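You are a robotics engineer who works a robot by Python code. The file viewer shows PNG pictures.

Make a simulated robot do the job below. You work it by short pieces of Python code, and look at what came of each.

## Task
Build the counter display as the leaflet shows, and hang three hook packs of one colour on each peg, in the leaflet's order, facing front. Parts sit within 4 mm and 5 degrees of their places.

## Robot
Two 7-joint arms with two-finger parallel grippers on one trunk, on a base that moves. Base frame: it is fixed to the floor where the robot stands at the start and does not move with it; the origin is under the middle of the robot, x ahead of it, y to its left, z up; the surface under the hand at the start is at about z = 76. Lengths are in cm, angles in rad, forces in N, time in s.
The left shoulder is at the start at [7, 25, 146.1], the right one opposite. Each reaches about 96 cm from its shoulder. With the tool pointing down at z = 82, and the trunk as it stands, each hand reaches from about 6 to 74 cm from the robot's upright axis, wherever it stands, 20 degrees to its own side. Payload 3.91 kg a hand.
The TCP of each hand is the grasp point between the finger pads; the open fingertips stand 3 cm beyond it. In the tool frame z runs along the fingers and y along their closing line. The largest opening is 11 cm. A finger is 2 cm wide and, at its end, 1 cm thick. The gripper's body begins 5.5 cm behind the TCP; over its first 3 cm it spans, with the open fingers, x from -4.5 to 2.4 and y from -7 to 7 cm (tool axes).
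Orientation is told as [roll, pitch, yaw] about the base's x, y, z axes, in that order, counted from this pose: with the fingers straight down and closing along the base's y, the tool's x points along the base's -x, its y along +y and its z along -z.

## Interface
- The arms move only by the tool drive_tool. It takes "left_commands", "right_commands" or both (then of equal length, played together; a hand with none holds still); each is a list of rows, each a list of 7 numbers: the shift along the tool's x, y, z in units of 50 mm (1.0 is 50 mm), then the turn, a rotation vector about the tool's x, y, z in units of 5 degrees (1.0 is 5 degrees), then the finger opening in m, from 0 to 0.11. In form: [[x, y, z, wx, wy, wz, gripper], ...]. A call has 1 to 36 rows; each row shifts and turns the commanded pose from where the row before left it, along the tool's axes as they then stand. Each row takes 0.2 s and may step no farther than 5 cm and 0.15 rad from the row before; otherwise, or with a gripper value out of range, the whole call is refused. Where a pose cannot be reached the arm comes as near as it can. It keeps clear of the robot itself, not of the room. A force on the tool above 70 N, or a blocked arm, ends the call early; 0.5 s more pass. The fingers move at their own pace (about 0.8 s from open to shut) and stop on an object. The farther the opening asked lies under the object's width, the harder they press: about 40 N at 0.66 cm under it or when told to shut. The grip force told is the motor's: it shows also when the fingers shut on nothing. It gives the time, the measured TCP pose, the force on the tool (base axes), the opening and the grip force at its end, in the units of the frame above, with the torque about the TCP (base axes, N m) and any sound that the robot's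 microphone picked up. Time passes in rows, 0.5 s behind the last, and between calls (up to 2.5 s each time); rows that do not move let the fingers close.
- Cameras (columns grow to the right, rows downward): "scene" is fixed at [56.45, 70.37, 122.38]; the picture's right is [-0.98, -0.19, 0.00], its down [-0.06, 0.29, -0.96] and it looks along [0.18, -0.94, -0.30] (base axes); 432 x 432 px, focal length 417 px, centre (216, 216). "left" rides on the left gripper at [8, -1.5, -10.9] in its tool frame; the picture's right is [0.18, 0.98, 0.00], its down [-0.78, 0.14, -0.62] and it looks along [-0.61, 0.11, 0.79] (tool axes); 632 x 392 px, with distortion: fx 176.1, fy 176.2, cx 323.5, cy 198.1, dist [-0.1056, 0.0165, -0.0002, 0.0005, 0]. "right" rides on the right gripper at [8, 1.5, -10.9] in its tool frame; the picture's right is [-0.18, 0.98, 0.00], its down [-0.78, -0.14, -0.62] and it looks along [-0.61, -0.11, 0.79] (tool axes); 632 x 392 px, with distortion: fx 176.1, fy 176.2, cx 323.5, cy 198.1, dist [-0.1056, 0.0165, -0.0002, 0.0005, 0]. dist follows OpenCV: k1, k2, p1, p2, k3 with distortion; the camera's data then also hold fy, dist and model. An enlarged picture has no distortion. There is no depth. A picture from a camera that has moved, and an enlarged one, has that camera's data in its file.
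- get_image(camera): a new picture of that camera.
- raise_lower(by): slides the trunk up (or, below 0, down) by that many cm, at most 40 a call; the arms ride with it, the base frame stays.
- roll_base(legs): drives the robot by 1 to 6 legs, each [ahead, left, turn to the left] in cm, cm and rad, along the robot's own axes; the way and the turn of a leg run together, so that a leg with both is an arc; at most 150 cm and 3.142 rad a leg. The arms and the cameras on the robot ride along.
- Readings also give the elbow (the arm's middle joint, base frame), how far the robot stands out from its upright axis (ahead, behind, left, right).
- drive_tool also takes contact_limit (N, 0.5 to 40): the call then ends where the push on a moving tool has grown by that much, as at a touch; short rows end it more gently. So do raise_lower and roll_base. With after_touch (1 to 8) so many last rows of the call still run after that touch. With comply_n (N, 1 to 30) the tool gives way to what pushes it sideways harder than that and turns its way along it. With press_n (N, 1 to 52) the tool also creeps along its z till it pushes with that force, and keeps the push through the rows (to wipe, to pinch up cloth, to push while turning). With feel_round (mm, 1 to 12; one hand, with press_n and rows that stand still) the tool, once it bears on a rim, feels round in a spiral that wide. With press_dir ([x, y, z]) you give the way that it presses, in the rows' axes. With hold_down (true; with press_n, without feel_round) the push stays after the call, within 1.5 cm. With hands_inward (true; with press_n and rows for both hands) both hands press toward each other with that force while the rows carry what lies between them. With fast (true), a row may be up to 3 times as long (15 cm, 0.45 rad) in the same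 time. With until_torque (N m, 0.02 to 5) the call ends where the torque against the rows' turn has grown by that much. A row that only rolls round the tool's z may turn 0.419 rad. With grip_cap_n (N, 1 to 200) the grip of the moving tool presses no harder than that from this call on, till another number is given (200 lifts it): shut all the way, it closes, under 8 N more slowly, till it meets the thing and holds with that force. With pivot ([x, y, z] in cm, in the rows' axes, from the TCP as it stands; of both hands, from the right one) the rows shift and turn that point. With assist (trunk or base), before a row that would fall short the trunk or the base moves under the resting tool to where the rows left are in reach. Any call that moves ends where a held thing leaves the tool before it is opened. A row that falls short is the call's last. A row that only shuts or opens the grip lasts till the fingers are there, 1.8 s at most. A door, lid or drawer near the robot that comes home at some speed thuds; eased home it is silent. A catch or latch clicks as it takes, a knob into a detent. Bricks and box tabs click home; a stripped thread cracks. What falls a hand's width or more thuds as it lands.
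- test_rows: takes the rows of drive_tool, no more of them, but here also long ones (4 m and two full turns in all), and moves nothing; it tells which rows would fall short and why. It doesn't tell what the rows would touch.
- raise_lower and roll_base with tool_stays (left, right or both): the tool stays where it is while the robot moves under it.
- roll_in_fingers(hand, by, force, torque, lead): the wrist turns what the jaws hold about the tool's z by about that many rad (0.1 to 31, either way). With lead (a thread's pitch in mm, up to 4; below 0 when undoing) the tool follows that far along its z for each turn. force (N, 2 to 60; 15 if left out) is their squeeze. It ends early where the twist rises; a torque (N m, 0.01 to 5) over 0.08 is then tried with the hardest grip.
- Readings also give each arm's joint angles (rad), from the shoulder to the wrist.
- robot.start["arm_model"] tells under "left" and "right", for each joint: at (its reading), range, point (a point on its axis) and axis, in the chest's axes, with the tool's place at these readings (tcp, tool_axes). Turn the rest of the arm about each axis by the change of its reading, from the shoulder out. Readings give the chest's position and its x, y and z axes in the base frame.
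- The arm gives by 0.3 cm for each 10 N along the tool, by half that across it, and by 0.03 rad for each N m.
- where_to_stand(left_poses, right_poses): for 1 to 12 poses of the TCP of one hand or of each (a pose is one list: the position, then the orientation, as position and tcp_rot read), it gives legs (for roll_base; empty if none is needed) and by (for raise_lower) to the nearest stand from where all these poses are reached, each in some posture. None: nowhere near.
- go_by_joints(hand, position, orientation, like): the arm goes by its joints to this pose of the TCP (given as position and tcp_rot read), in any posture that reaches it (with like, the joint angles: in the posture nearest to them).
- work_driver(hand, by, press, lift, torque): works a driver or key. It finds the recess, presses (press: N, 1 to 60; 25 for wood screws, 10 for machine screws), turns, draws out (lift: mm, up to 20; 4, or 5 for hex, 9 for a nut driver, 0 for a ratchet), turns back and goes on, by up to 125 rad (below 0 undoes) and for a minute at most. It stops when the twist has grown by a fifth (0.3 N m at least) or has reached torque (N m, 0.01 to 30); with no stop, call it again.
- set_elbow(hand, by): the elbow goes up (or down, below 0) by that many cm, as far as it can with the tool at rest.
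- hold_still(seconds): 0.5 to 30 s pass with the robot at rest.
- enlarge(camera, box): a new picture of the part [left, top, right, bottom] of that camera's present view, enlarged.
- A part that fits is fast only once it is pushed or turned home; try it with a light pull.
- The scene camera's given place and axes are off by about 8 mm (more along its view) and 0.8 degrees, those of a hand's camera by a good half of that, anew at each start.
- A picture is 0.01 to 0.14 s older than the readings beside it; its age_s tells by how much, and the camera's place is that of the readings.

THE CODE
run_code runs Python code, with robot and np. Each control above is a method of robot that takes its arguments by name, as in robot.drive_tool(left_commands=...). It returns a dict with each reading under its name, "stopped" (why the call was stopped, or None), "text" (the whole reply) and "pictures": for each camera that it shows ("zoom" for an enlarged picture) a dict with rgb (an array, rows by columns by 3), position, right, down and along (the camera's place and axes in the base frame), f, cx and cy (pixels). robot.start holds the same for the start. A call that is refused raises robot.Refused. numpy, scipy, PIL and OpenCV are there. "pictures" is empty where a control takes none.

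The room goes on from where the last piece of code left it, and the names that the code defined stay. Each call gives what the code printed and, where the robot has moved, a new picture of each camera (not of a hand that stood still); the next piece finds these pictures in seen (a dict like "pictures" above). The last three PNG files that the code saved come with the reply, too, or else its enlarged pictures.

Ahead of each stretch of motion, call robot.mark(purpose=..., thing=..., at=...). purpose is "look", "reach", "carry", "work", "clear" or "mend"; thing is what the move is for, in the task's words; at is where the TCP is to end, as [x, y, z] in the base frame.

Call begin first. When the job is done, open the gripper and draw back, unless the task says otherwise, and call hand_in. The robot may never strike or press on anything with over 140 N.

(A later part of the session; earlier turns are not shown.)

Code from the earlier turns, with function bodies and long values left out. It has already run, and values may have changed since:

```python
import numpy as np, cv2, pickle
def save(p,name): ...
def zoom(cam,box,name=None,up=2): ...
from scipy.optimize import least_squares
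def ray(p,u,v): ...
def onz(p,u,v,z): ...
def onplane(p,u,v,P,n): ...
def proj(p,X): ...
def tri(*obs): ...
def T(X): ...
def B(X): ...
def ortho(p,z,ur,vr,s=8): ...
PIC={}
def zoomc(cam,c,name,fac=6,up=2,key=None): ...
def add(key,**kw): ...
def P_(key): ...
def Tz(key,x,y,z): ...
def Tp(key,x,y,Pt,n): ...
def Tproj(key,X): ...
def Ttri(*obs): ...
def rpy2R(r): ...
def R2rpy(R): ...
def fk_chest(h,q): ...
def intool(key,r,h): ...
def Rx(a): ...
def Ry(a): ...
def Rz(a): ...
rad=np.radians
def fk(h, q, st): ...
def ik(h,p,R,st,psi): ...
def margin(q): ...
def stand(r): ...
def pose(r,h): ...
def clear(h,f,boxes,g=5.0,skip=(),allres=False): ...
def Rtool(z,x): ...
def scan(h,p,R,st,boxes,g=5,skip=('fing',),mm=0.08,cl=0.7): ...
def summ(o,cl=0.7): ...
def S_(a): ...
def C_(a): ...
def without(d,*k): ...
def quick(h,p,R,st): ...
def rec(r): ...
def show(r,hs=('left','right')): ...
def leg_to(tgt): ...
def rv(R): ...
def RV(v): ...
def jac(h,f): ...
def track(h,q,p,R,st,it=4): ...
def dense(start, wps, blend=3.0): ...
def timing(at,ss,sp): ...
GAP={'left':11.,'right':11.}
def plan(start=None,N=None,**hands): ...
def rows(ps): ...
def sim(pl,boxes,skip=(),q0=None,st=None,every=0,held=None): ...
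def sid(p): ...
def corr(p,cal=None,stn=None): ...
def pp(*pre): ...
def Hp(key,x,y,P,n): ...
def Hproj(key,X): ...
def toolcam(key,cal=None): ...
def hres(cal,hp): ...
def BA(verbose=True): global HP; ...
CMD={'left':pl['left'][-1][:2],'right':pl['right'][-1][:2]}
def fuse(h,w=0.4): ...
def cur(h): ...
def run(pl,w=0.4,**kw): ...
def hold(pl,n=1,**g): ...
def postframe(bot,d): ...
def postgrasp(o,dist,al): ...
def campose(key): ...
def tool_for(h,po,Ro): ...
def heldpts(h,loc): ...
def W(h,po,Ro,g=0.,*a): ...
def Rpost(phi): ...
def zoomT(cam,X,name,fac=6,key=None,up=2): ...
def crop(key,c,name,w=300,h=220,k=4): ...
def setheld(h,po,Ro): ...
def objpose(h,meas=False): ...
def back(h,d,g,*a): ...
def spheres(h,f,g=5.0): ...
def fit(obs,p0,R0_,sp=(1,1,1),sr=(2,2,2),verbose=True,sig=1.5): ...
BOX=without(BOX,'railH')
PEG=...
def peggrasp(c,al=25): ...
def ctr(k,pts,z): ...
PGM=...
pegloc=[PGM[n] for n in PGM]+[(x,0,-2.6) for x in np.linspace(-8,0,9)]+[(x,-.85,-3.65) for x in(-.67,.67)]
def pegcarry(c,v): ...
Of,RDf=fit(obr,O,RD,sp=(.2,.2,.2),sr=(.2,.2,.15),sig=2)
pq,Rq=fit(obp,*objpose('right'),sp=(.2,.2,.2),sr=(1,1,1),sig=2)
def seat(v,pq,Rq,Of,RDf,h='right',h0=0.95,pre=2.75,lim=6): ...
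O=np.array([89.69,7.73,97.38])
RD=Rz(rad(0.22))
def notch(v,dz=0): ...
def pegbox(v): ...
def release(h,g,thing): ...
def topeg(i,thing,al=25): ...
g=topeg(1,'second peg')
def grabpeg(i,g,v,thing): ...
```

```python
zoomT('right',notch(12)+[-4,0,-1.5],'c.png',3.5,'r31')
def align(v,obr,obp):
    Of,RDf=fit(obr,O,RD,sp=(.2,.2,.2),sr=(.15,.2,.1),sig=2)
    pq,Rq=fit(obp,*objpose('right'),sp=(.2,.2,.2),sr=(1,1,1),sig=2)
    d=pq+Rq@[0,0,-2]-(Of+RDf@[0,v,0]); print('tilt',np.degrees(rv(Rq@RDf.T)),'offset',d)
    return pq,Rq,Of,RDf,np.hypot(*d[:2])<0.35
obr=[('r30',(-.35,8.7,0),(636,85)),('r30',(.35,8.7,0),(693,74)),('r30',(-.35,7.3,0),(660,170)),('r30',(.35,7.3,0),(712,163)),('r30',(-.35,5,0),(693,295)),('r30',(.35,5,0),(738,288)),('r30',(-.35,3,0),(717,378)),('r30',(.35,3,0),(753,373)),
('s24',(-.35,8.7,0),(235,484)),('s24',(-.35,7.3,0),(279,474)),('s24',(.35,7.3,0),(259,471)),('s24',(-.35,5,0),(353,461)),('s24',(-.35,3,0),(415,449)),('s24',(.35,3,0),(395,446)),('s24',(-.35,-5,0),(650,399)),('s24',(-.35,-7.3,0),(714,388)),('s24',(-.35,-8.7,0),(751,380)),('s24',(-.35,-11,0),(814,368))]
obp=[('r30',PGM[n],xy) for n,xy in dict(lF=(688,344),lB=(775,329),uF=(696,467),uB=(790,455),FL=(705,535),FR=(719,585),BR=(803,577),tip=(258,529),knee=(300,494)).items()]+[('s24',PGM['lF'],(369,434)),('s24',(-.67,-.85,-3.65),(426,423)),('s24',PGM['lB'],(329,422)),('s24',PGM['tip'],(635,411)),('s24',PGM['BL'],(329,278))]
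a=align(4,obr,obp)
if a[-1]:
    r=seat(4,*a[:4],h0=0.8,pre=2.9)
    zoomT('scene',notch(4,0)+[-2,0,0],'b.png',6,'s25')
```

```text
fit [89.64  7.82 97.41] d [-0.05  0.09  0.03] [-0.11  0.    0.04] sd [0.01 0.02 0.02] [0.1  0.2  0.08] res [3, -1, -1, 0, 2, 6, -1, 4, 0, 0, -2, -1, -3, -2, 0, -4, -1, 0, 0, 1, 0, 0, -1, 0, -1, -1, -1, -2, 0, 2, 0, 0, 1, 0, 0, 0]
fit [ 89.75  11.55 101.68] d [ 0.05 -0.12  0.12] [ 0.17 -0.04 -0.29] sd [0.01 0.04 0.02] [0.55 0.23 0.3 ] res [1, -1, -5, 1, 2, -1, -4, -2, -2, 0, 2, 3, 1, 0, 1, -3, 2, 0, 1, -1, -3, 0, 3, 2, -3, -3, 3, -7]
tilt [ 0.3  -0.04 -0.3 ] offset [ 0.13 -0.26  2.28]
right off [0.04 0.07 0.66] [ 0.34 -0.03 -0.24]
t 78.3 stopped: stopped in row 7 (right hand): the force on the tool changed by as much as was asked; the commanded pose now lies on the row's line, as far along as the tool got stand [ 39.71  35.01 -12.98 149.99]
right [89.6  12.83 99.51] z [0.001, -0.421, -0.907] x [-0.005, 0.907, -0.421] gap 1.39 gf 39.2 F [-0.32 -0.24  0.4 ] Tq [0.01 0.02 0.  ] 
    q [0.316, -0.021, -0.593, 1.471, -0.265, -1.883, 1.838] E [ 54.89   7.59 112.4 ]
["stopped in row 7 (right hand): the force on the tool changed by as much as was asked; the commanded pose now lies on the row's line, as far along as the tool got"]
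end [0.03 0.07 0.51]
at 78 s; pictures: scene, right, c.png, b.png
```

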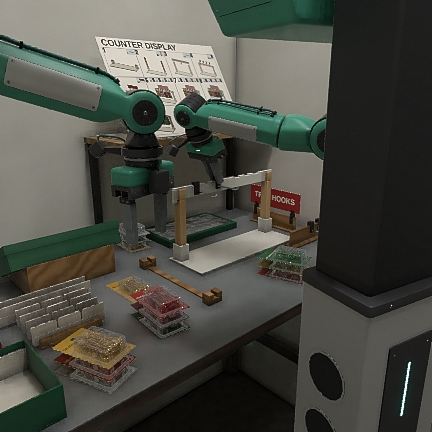

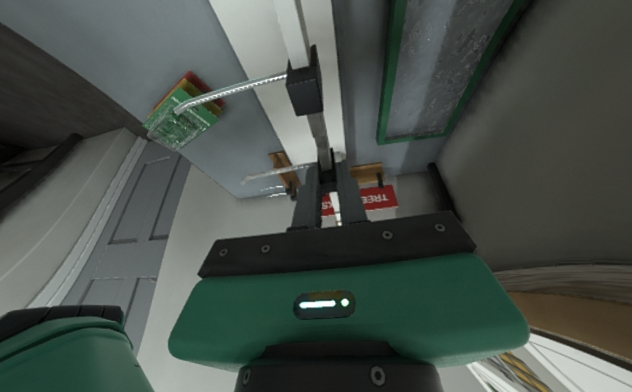

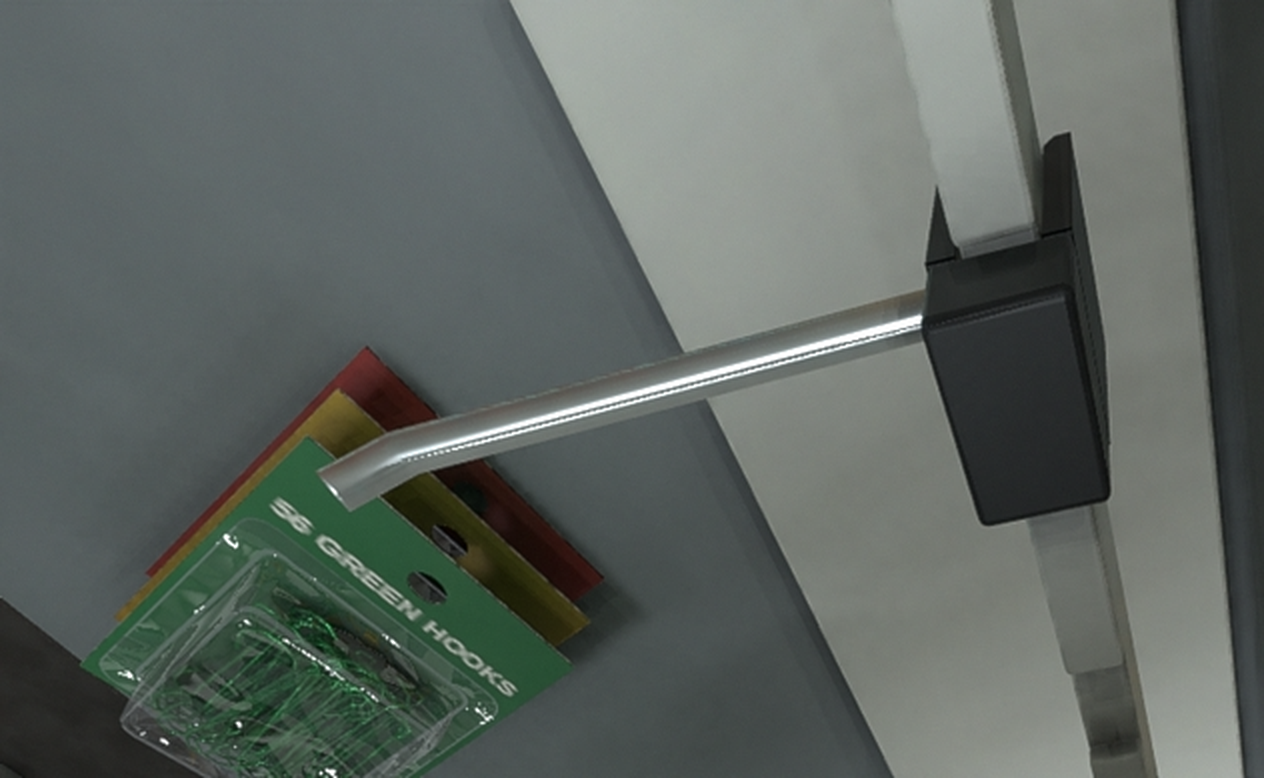

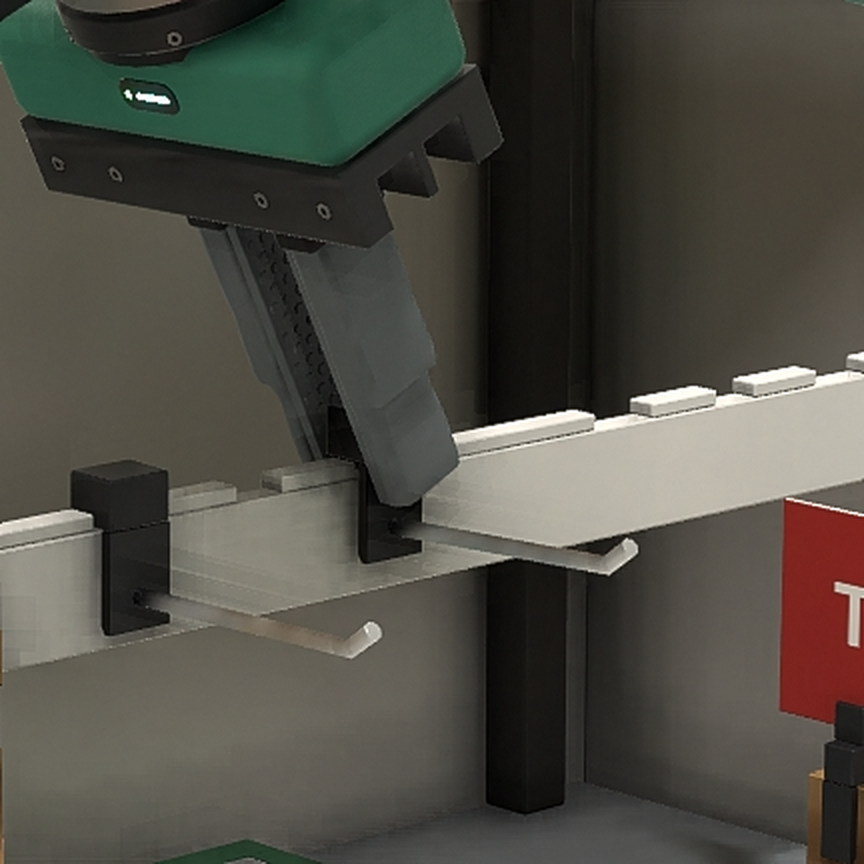

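```python
p,R=CMD['right']
pl=plan(right=[(p+[0,-0.22,0.02],R,0,0.1,0.05),(p+[0,-0.22,-0.6],R,0,0.1)])
robot.mark(purpose='mend',thing='second peg',at=list(B(pl['right'][-1][0])))
r=run(pl,w=0.3,contact_limit=6)
zoomT('scene',notch(4,0)+[-2,0,0],'b.png',6,'s26')
```

```text
right off [ 0.02 -0.02  0.18] [-0.06  0.05 -0.08]
t 79.5 stopped: None stand [ 39.61  34.92 -12.98 149.85]
right [89.62 12.59 99.09] z [-0.0, -0.422, -0.906] x [-0.004, 0.906, -0.422] gap 1.39 gf 39.9 F [0.36 0.02 4.8 ] Tq [-0.03  0.04  0.01] 
    q [0.314, -0.019, -0.592, 1.463, -0.265, -1.869, 1.84] E [ 54.75   7.4  112.59]
at 79 s; pictures: scene, right, b.png
```

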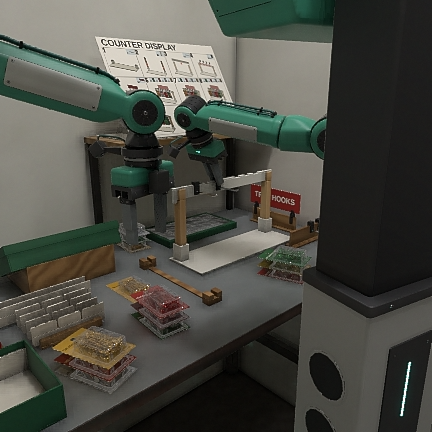

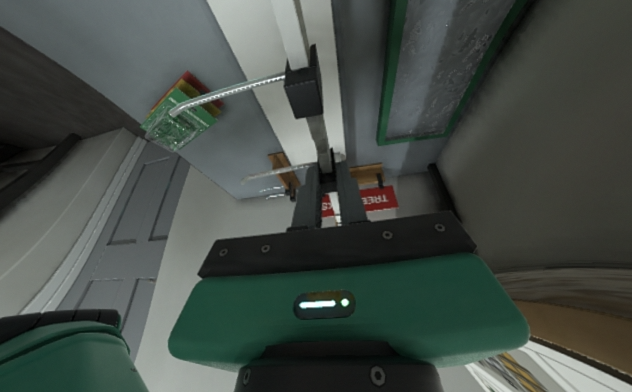

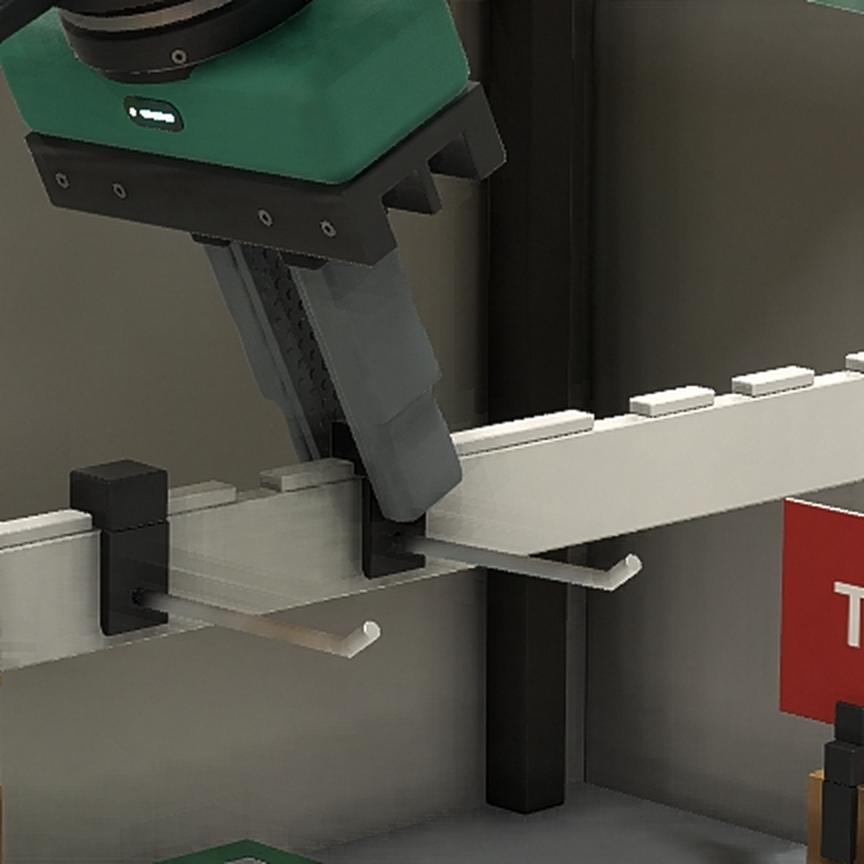

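```python
BOX['w2'],BOX['k2']=pegbox(4)
CMD['right']=(CMD['right'][0]-[0,0,0.05],CMD['right'][1])
release('right',2.8,'second peg')
g=topeg(2,'third peg')
zoomT('right',PEG[2]+[-2,0,-1],'a.png',3,'r32')
print(Tproj('r32',np.array([PEG[2]+PGM[n] for n in ['FL','BL','FR','BR','tip']])))
```

```text
right off [ 0.01 -0.03  0.21] [-0.04  0.19  0.04]
t 80.5 stopped: None stand [ 39.65  34.9  -12.98 149.84]
right [89.62 12.58 99.12] z [-0.002, -0.422, -0.906] x [-0.007, 0.906, -0.422] gap 2.84 gf 0.1 F [0. 0. 0.] Tq [-0.    0.02 -0.01] 
    q [0.314, -0.019, -0.59, 1.463, -0.265, -1.873, 1.838] E [ 54.75   7.4  112.59]
right rows 15 margin 0.06 err 0.0 q [ 0.03  0.42 -0.32  1.45 -0.03 -1.39  1.67] E [ 40.21  -6.88 113.06] {'w2': (-0.5, 'fing', 0), 'k2': (0.6, 'fing', 1), 'rail': (0.9, 'fing', 0), 'pegs': (1.2, 'fing', 15), 'shelf': (2.4, 'body', 1)}
arm-arm 28.3
right off [-0.05 -0.19  0.12] [-0.21 -0.1   0.24]
t 83.9 stopped: None stand [ 39.61  34.87 -12.98 150.02]
right [ 76.   -15.25  86.44] z [0.005, -0.426, -0.905] x [-0.006, 0.905, -0.426] gap 2.84 gf 0.1 F [-0.22  0.46 -0.4 ] Tq [ 0.02 -0.01  0.02] 
    q [0.021, 0.421, -0.321, 1.466, -0.035, -1.391, 1.677] E [ 39.96  -7.43 112.88]
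[[719.18 414.83]
 [801.16 400.78]
 [737.31 480.59]
 [812.1  468.36]
 [315.38 435.64]]
at 84 s; pictures: scene, right, a.png
```

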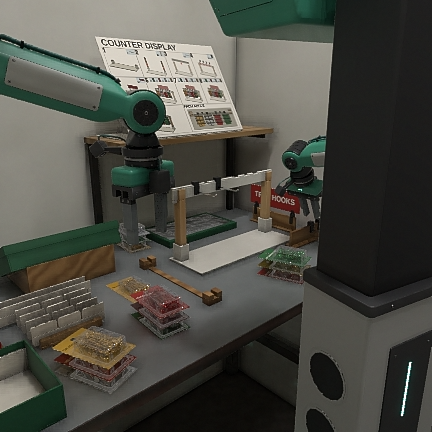

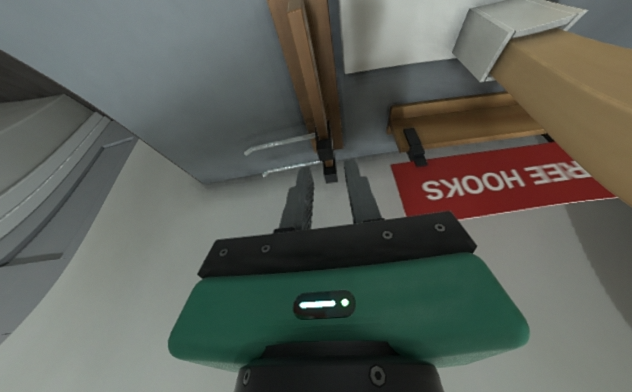

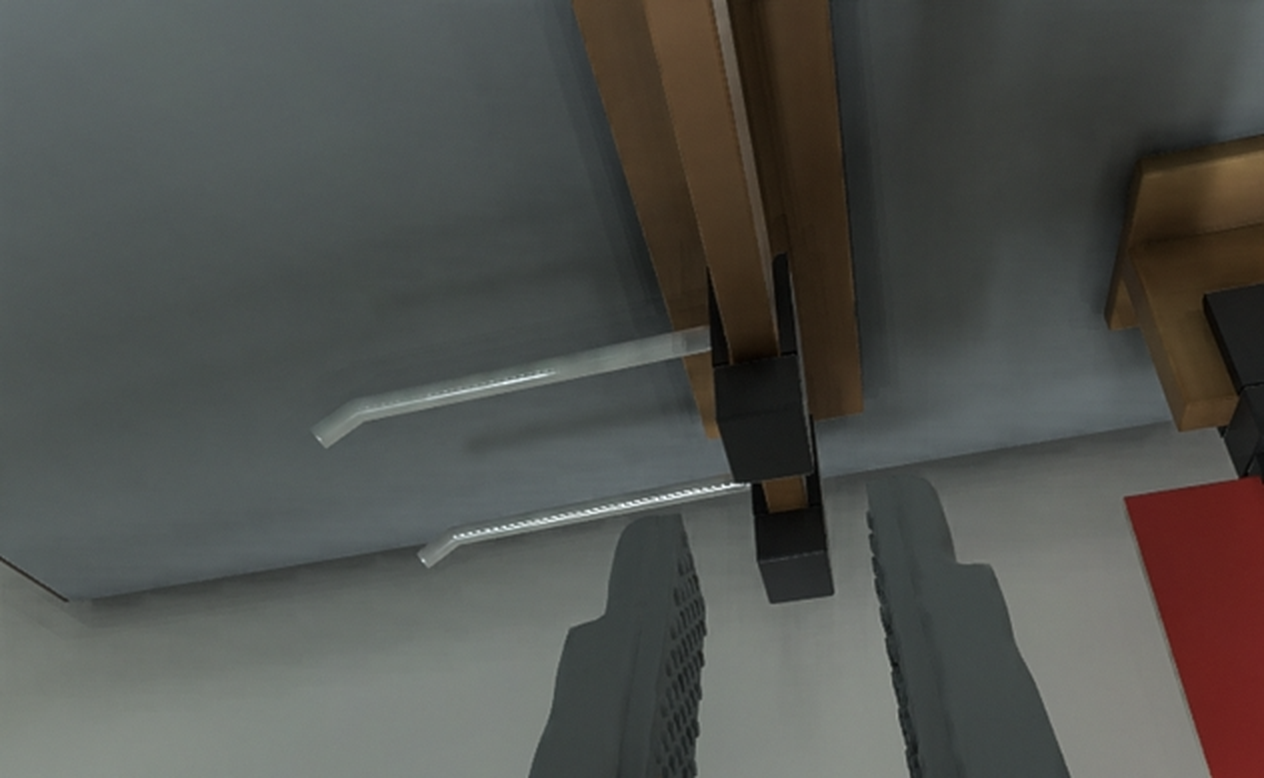

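```python
zoomT('right',[88,-18.3,85],'c.png',2.6,'r33')
fuse('right',0.3)
if grabpeg(2,g,-4,'third peg'):
    zoomT('right',notch(-4,0.5)+[-1.5,0,0],'a.png',3,'r34'); zoomT('scene',notch(-4,0)+[-2,2,0],'b.png',6,'s27')
```

```text
right off [ 0.03 -0.06  0.15] [-0.27  0.15  0.06]
t 85.6 stopped: None stand [ 39.62  34.88 -12.98 150.02]
right [ 76.08 -15.12  83.27] z [-0.001, -0.427, -0.904] x [-0.005, 0.904, -0.427] gap 2.7 gf 0.2 F [-0.52 -0.14  0.2 ] Tq [-0.02 -0.    0.01] 
    q [0.042, 0.386, -0.335, 1.349, -0.063, -1.307, 1.691] E [ 40.84  -6.35 112.79]
right off [ 0.01 -0.03 -0.01] [-0.14  0.01  0.21]
t 86.5 stopped: None stand [ 39.61  34.87 -12.98 150.02]
right [ 76.07 -15.11  83.15] z [0.002, -0.426, -0.905] x [-0.007, 0.905, -0.426] gap 1.38 gf 40.0 F [-0.26 -0.32 -0.1 ] Tq [-0.01  0.03 -0.01] 
    q [0.042, 0.387, -0.333, 1.351, -0.061, -1.307, 1.689] E [ 40.84  -6.35 112.79]
right rows 16 margin 0.07 err 0.0 q [ 0.34  0.1  -0.51  1.56 -0.19 -1.91  1.73] E [ 54.69   2.56 113.  ] {'held-rail': (0.6, '', 16), 'rail': (2.1, 'fing', 16), 'shelf': (2.3, 'body', 15), 'held-table': (2.5, '', 0)}
arm-arm 32.0
right off [-0.02  0.11  0.14] [-0.37  0.11  0.1 ]
t 90.1 stopped: None stand [ 39.62  34.91 -12.98 149.84]
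right [ 89.68   4.67 102.68] z [-0.0, -0.43, -0.903] x [-0.006, 0.903, -0.43] gap 1.38 gf 40.6 F [-0.86 -0.02 -0.6 ] Tq [-0.01 -0.01  0.  ] 
    q [0.337, 0.106, -0.52, 1.576, -0.188, -1.92, 1.738] E [ 54.48   2.46 112.88]
at 90 s; pictures: scene, right, c.png, a.png, b.png
```

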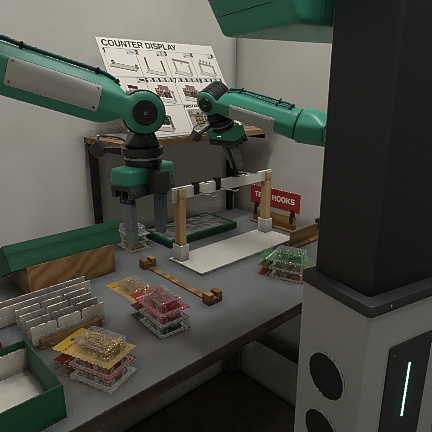

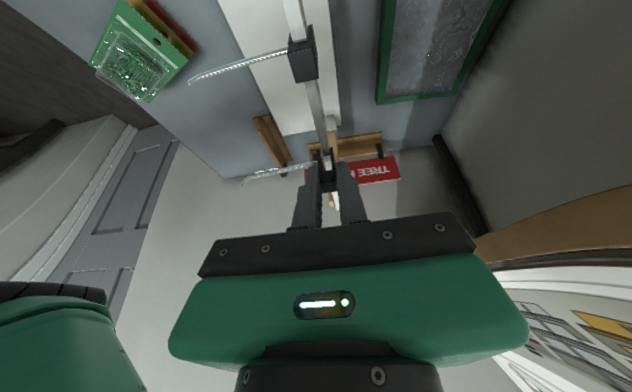

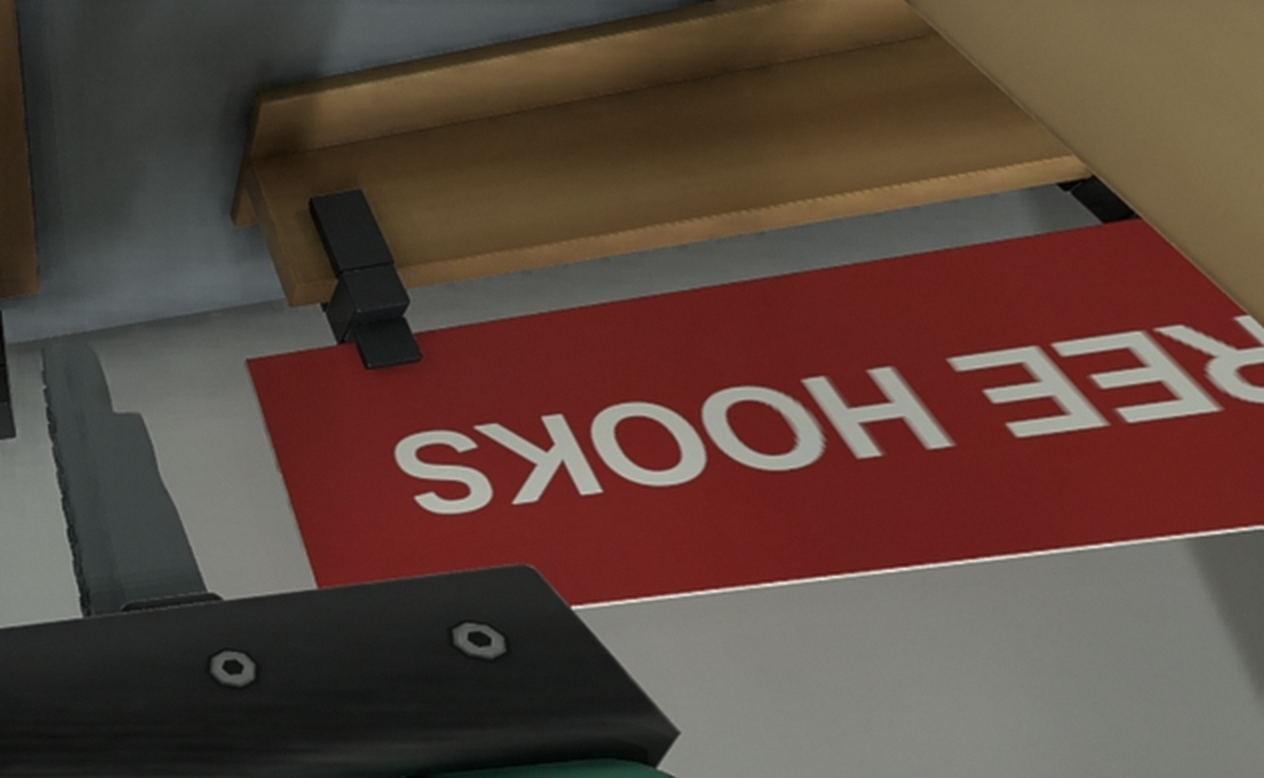

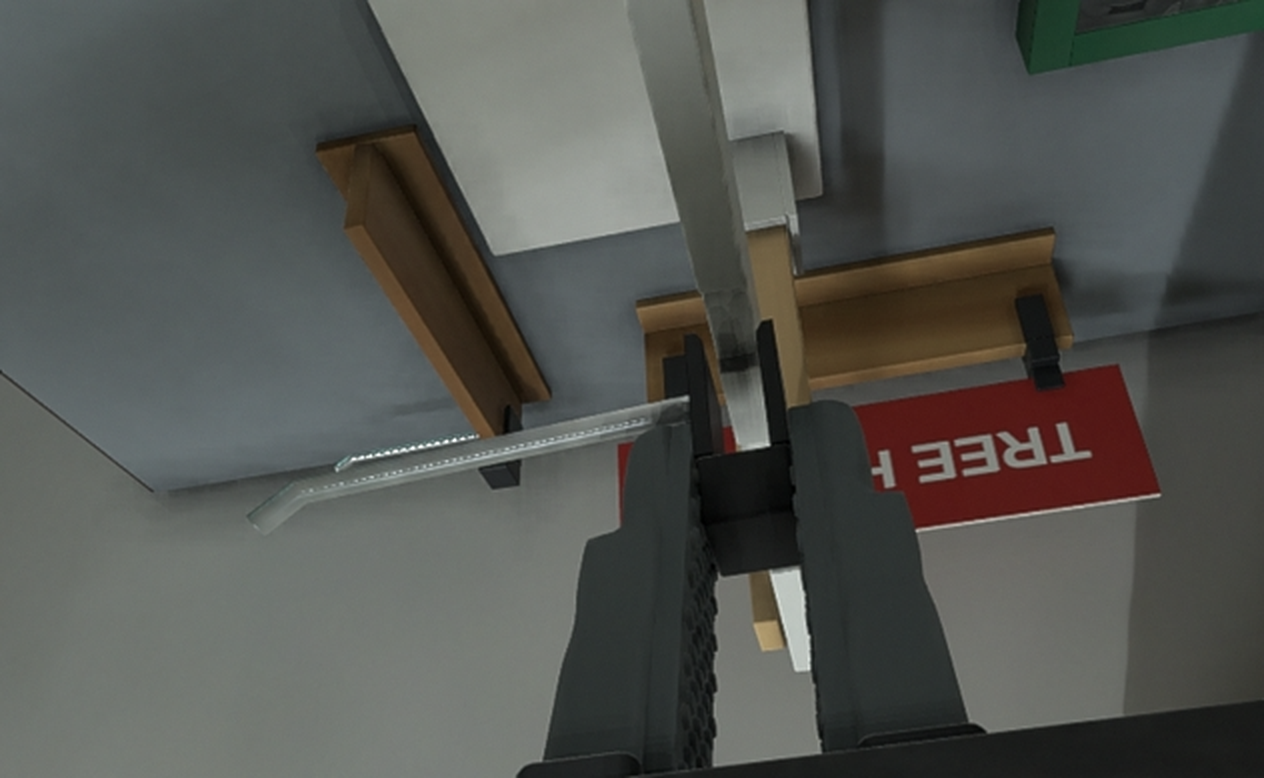

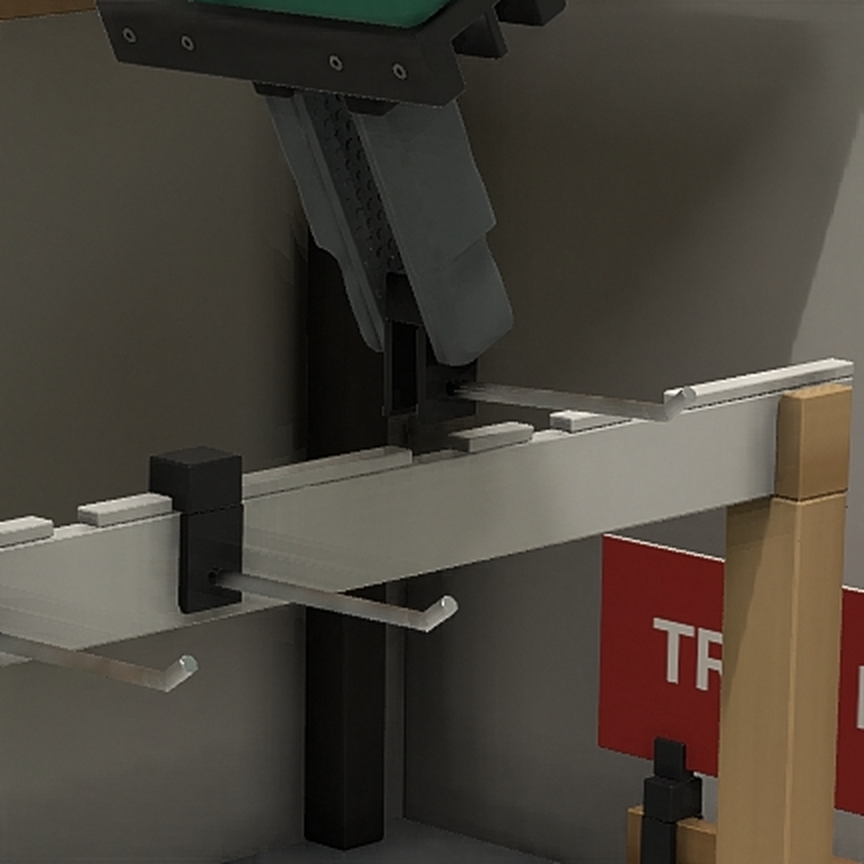

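```python
def jfit(fixed,mov,p0,R0_,sp=(.2,.2,.2),sr=(1,1,1),sig=2.,cs=(.1,.12),verbose=True):
    ss=sorted({sid(PIC[o[0]]) for o in fixed+mov})
    def cam(k,x):
        p=PIC[k]; s=sid(p); i=ss.index(s); return corr(p,None,{s:x[6+6*i:12+6*i]})
    pri=np.concatenate([np.array(sp,float),rad(np.array(sr,float))]+[np.r_[[rad(.06)]*3,[.02]*3] if s[0]=='scene' else np.r_[[rad(cs[1])]*3,[cs[0]]*3] for s in ss])
    def res(x):
        R=RV(x[3:6])@R0_; cc={k:cam(k,x) for k in {o[0] for o in fixed+mov}}
        o=[(proj(cc[k],B(X))[0]*PIC[k]['up']-xy)/(sig*(0.7 if PIC[k]['cam']=='scene' else 1.3)) for k,X,xy in fixed+[(k,p0+x[:3]+R@np.array(X),xy) for k,X,xy in mov]]
        return np.concatenate(o+[x/pri])
    s=least_squares(res,np.zeros(len(pri)),loss='soft_l1',f_scale=2); sd=np.sqrt(np.diag(np.linalg.inv(s.jac.T@s.jac)))
    if verbose: print('jfit',p0+s.x[:3],'d',s.x[:3],np.degrees(s.x[3:6]),'sd',sd[:3],np.degrees(sd[3:6]),'cams',[(a[0],s.x[9+6*i:12+6*i]) for i,a in enumerate(ss)],'\n res',np.round(s.fun[:-len(pri)]).astype(int).tolist())
    return p0+s.x[:3],RV(s.x[3:6])@R0_
def onrail(obr): return [(k,O+RD@np.array(X),xy) for k,X,xy in obr]
def align(v,obr,obp):
    pq,Rq=jfit(onrail(obr),obp,*objpose('right'))
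    d=pq+Rq@[0,0,-1.5]-(O+RD@[0,v,0]); print('tilt',np.degrees(rv(Rq@RD.T)),'offset',d)
    return pq,Rq,O,RD,np.hypot(*d[:2])<0.35
print('peg 2 again:'); align(4,obr,obp)
obr=[('r34',(-.35,-3,0),(701,293)),('r34',(.35,-3,0),(746,288)),('r34',(-.35,-5,0),(722,374)),('r34',(.35,-5,0),(755,368)),('r34',(-.35,-19.7,0),(795,672)),
('s27',(-.35,8.7,0),(52,520)),('s27',(-.35,7.3,0),(97,510)),('s27',(.35,7.3,0),(77,507)),('s27',(-.35,-3,0),(411,450)),('s27',(-.35,-5,0),(470,437)),('s27',(-.35,-7.3,0),(533,425)),('s27',(-.35,-8.7,0),(570,417)),('s27',(.35,-8.7,0),(550,414)),('s27',(-.35,-19.7,0),(853,362))]
obp=[('r34',PGM[n],xy) for n,xy in dict(lF=(685,336),lB=(773,319),uF=(695,459),uB=(789,446),FL=(705,526),FR=(719,576),BR=(802,567),tip=(256,524),knee=(297,489)).items()]+[('s27',PGM['lF'],(423,423)),('s27',(-.67,-.85,-3.65),(478,413)),('s27',PGM['lB'],(384,413)),('s27',PGM['tip'],(687,395)),('s27',PGM['BL'],(385,273))]
a=align(-4,obr,obp)
```

```text
peg 2 again:
jfit [ 89.8   11.5  101.64] d [0.1  7.74 0.01] [-0.22 -0.46  0.24] sd [0.02 0.04 0.02] [0.56 0.22 0.32] cams [('right', array([ 0.05, -0.04,  0.21])), ('scene', array([-0., -0.,  0.]))] 
 res [1, -1, 0, -1, 1, 2, 0, 1, 0, 0, -1, 0, -1, 0, 0, -1, -1, 0, 0, 1, 0, -1, 0, 0, 0, -1, 0, -2, 0, 2, 0, 0, 1, 1, 0, 0, 1, 0, -1, 0, 1, 0, -2, -1, -1, 0, 1, 2, 1, 0, 0, -1, 1, 0, 1, 0, -3, 0, 2, 2, -1, -1, 1, -4]
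tilt [-0.33 -0.43  0.27] offset [ 0.14 -0.23  2.76]
jfit [ 89.74   3.77 101.7 ] d [0.04 0.01 0.08] [-0.26  0.27 -0.03] sd [0.03 0.04 0.02] [0.56 0.22 0.31] cams [('right', array([-0.08,  0.02,  0.05])), ('scene', array([0., 0., 0.]))] 
 res [0, 1, -1, 0, 0, 0, 1, 0, 0, 0, 0, 0, 1, 1, 1, 0, 0, -1, -1, 1, -1, 0, 0, 0, 0, 0, 0, 0, 1, 0, -2, 1, 1, -1, -2, -1, -1, 0, 1, 2, 1, 0, 0, -1, 1, 0, 1, 0, -4, 0, 1, 2, -1, 0, 1, -3]
tilt [-0.37  0.31 -0.  ] offset [0.03 0.03 2.82]
at 90 s; pictures: none, as the robot has not moved
```

```python
for k,v,pts in [('s27',4,[(186,613),(241,603)]),('s26',4,[(369,578),(426,568)]),('s25',4,[(364,563),(422,553)]),('s24',12,[(106,634),(167,623)]),('s22',12,[(372,588),(431,576)]),('s21',12,[(357,446),(417,434)]),('s24',4,[(369,434),(426,423)]),('s27',-4,[(423,423),(478,413)])]:
    c=O+RD@[-.67,v,0]; X=np.array([Tp(k,*xy,c,[1,0,0])-c for xy in pts]); print(k,v,X.mean(0),X[0,1]-X[1,1])
for k,v,pts in [('s27',-4,[(411,450),(470,437)]),('s24',4,[(353,461),(415,449)]),('s21',12,[(352,471),(420,451)])]:
    c=O+RD@[-.35,v,0]; X=np.array([Tp(k,*xy,c,[1,0,0])-c for xy in pts]); print('notch',k,v,X.mean(0),X[0,1]-X[1,1])
```

```text
s27 4 [ 0.   -0.03 -2.8 ] 1.7792209472893603
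s26 4 [ 0.   -0.12 -2.84] 1.8459261480608387
s25 4 [ 0.    0.03 -2.45] 1.873517605120277
s24 12 [ 0.   -0.01 -2.8 ] 1.8047027096111101
s22 12 [ 0.   -0.11 -2.79] 1.748137354730499
s21 12 [0.   0.25 0.56] 1.7549757405496678
s24 4 [ 0.   -0.12  0.66] 1.8298526058540165
s27 -4 [0.   0.01 0.69] 1.92069727744342
notch s27 -4 [0.   0.02 0.  ] 2.0626683800800585
notch s24 4 [ 0.    0.02 -0.01] 1.9912996101440292
notch s21 12 [ 0.    0.02 -0.01] 2.0011264271179563
at 90 s; pictures: none, as the robot has not moved
```

```python
robot.mark(purpose='carry',thing='third peg',at=list(B(W('right',notch(-4),RD)[0])))
r=seat(-4,a[0],RD,O,RD,h0=0.8,pre=2.9,lim=5)
zoomT('scene',notch(-4,0)+[-2,2,0],'b.png',6,'s28')
```

```text
right off [0.14 0.02 0.25] [-0.15  0.18  0.02]
t 92.4 stopped: stopped in row 7 (right hand): the force on the tool changed by as much as was asked; the commanded pose now lies on the row's line, as far along as the tool got stand [ 39.63  34.91 -12.98 149.84]
right [89.81  4.58 99.16] z [-0.002, -0.428, -0.904] x [-0.006, 0.904, -0.428] gap 1.37 gf 39.9 F [-0.1  0.8 -0.1] Tq [-0.03  0.   -0.04] 
    q [0.319, 0.096, -0.517, 1.497, -0.197, -1.834, 1.758] E [ 54.23   2.72 112.28]
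["stopped in row 7 (right hand): the force on the tool changed by as much as was asked; the commanded pose now lies on the row's line, as far along as the tool got"]
end [0.14 0.02 0.1 ]
at 92 s; pictures: scene, right, b.png
```

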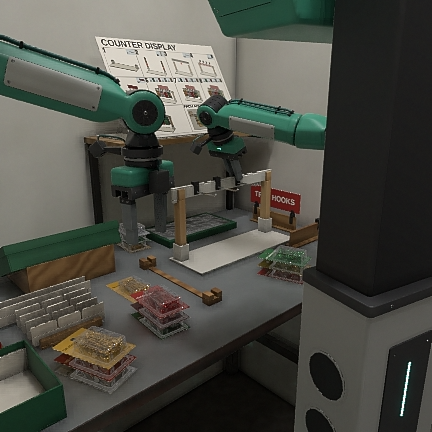

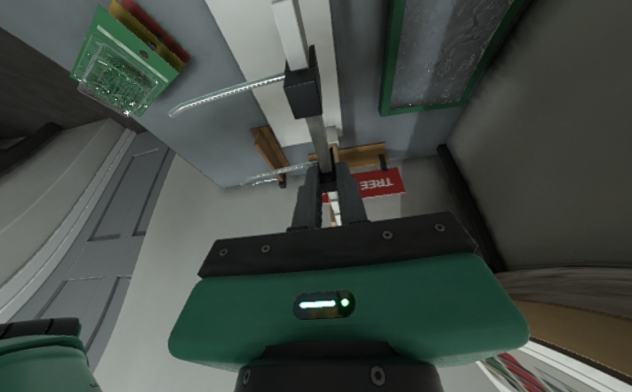

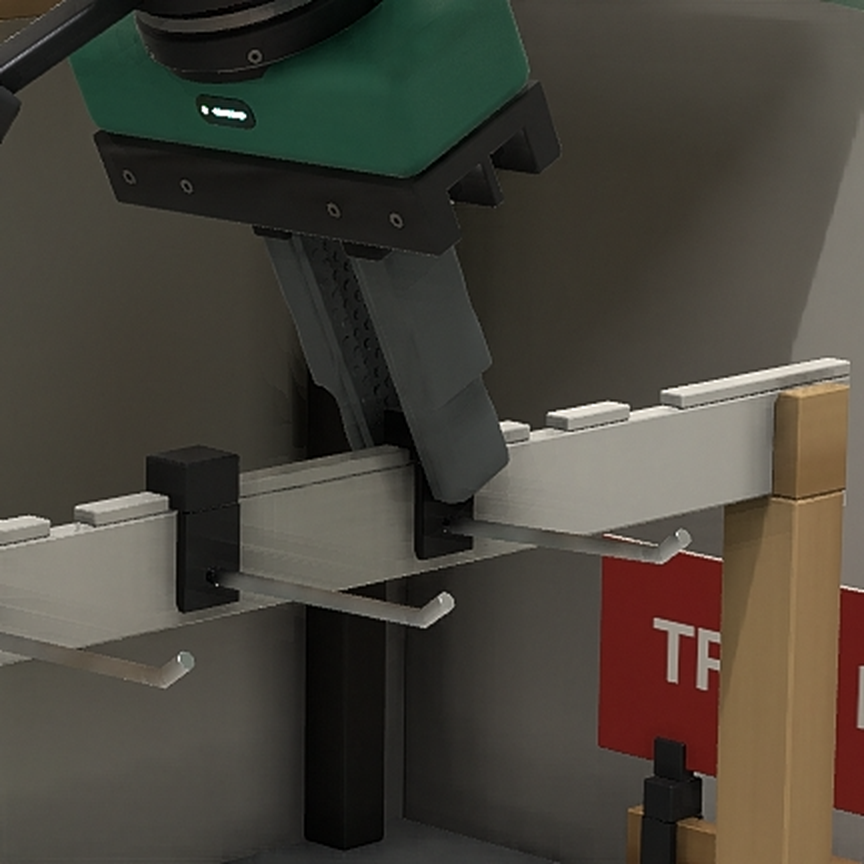

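```python
c=O+RD@[-.6,-4,0]; print(np.array([Tp('s28',*xy,c,[1,0,0])-c for xy in [(420,559),(473,548)]]).mean(0))
BOX['w3'],BOX['k3']=pegbox(-4); BOX['hdr']=([82.3,-18.55,82.6],[104.4,-18.2,89.2]); BOX['hdrH']=([83.5,-20.2,76],[103.2,-16.4,83.5])
release('right',2.8,'third peg')
g=topeg(3,'fourth peg',33)
zoomT('right',PEG[3]+[-2,0,-1],'a.png',3,'r35')
print(Tproj('r35',np.array([PEG[3]+PGM[n] for n in ['FL','BL','FR','BR','tip']])))
sim(plan(right=[(g[0],g[1],2.6,0.4)]),BOX)
```

```text
[-0.    0.01 -2.74]
right off [-0.04 -0.03 -0.04] [-0. -0. -0.]
t 93.1 stopped: None stand [ 39.62  34.92 -12.98 149.84]
right [89.77  4.55 99.12] z [-0.002, -0.428, -0.904] x [-0.006, 0.904, -0.428] gap 2.75 gf 0.1 F [-0.22 -0.54 -0.1 ] Tq [0.   0.01 0.02] 
    q [0.319, 0.098, -0.517, 1.497, -0.199, -1.834, 1.758] E [ 54.23   2.72 112.28]
right rows 15 margin 0.1 err 0.0 q [ 0.05  0.44 -0.34  1.38 -0.14 -1.35  1.72] E [ 40.79  -7.88 113.51] {'w3': (-0.3, 'fing', 0), 'k3': (0.5, 'fing', 0), 'rail': (0.8, 'fing', 0), 'pegs': (1.1, 'fing', 15), 'shelf': (2.2, 'body', 1), 'hdr': (2.5, 'body', 15)}
arm-arm 32.0
right off [-0.01 -0.14 -0.01] [ 0.28 -0.24 -0.11]
t 97.3 stopped: None stand [ 39.47  34.84 -12.98 149.86]
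right [ 76.05 -19.16  86.11] z [0.004, -0.54, -0.841] x [0.001, 0.841, -0.54] gap 2.75 gf 0.0 F [ 0.26 -0.68 -0.5 ] Tq [ 0.01 -0.02  0.  ] 
    q [0.037, 0.433, -0.323, 1.396, -0.152, -1.344, 1.71] E [ 40.26  -7.82 113.45]
[[723.19 425.44]
 [806.53 410.78]
 [741.44 479.95]
 [816.94 467.17]
 [306.77 433.28]]
right rows 4 margin 0.66 err 0.0 q [ 0.07  0.4  -0.35  1.26 -0.18 -1.26  1.73] E [ 41.82  -6.7  112.99] {'pegs': (-2.1, 'fing', 4), 'hdr': (1.1, 'body', 4)}
arm-arm 32.0
at 97 s; pictures: scene, right, a.png
```

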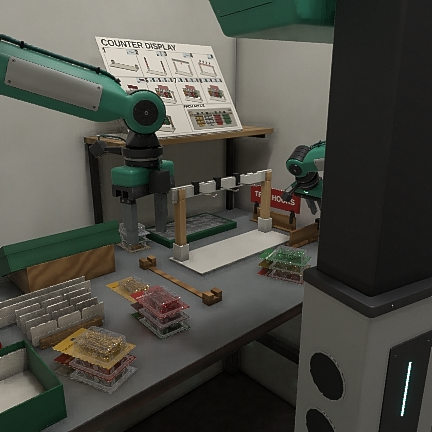

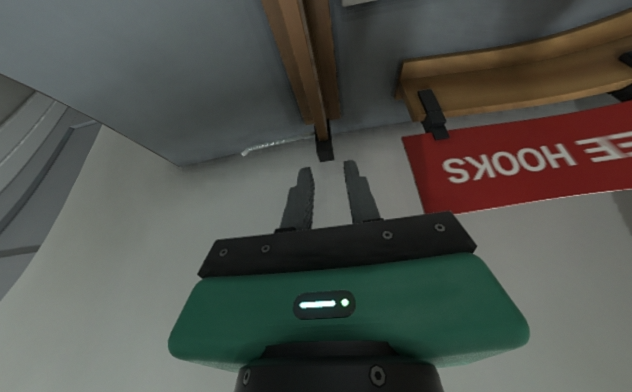

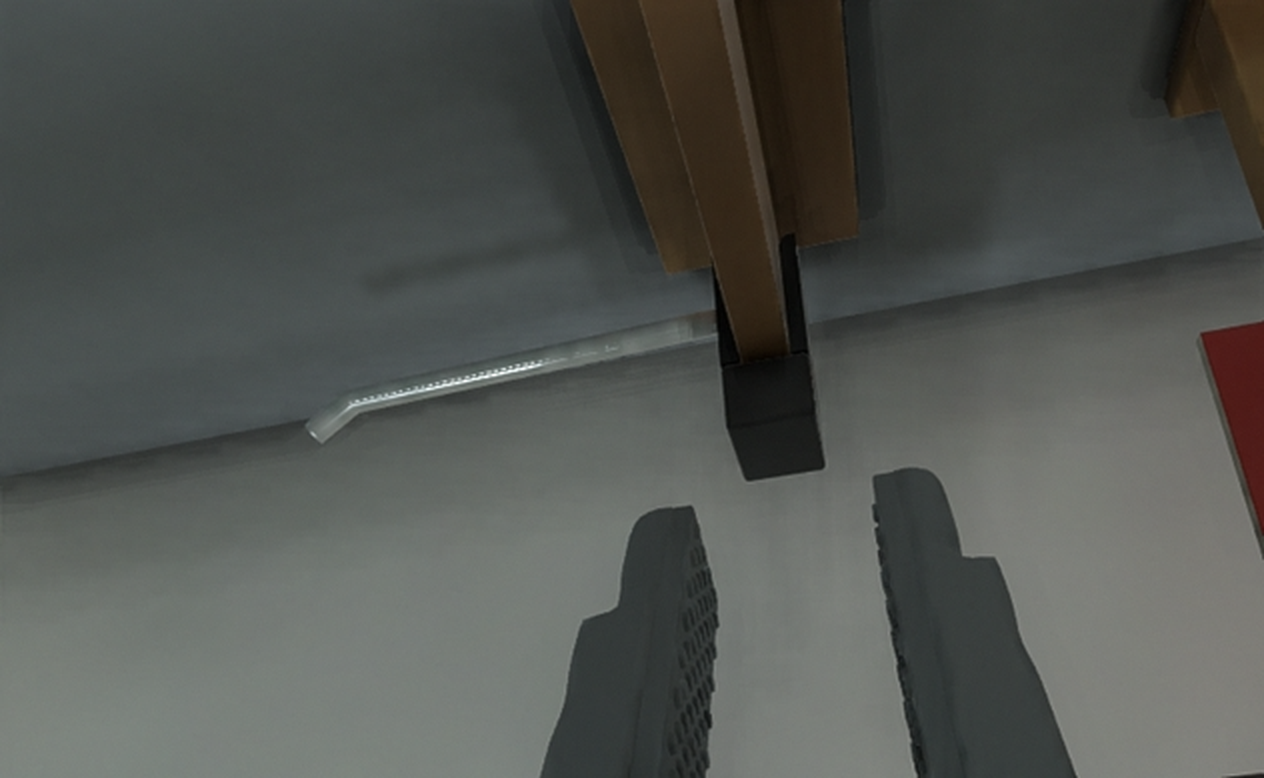

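```python
zoomT('right',[88,-18.3,85],'c.png',2.6,'r36')
g=(g[0]+[0.07,0,0.05],g[1])
if grabpeg(3,g,-12,'fourth peg'):
    zoomT('right',notch(-12,0.5)+[-1.5,0,0],'a.png',3,'r37'); zoomT('scene',notch(-12,0)+[-2,2,0],'b.png',6,'s29')
```

```text
right off [-0.1  -0.01  0.07] [ 0.28 -0.19  0.15]
t 98.9 stopped: None stand [ 39.5   34.84 -12.98 149.84]
right [ 76.03 -19.02  83.04] z [0.006, -0.54, -0.841] x [-0.003, 0.841, -0.54] gap 2.62 gf 0.0 F [0.18 0.26 0.2 ] Tq [-0.03  0.    0.  ] 
    q [0.063, 0.412, -0.354, 1.286, -0.168, -1.269, 1.742] E [ 41.25  -6.98 113.06]
right off [-0.01 -0.02  0.09] [ 0.21 -0.1   0.08]
t 99.5 stopped: None stand [ 39.48  34.84 -12.98 149.84]
right [ 76.1  -19.03  83.07] z [0.005, -0.54, -0.841] x [-0.003, 0.841, -0.54] gap 1.38 gf 39.7 F [ 0.06 -0.08 -0.2 ] Tq [ 0.01  0.01 -0.01] 
    q [0.065, 0.41, -0.354, 1.285, -0.168, -1.271, 1.74] E [ 41.42  -7.48 113.28]
right rows 16 margin 0.13 err 0.0 q [ 0.35  0.2  -0.48  1.53 -0.25 -1.85  1.68] E [ 53.93  -1.2  113.42] {'held-rail': (0.6, '', 16), 'hdr': (1.1, 'body', 0), 'rail': (2.0, 'fing', 16), 'shelf': (2.3, 'body', 16), 'held-table': (2.5, '', 0), 'held-postR': (2.8, '', 13)}
arm-arm 32.0
right off [-0.03  0.03 -0.02] [ 0.21 -0.1   0.08]
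t 103.6 stopped: None stand [ 39.65  34.94 -12.98 149.93]
right [ 89.71  -3.15 102.34] z [0.005, -0.54, -0.841] x [-0.003, 0.841, -0.54] gap 1.38 gf 39.8 F [-0.5  0.  -1.4] Tq [0.02 0.   0.03] 
    q [0.333, 0.194, -0.475, 1.557, -0.258, -1.861, 1.669] E [ 53.38  -1.02 113.52]
at 104 s; pictures: scene, right, c.png, a.png, b.png
```

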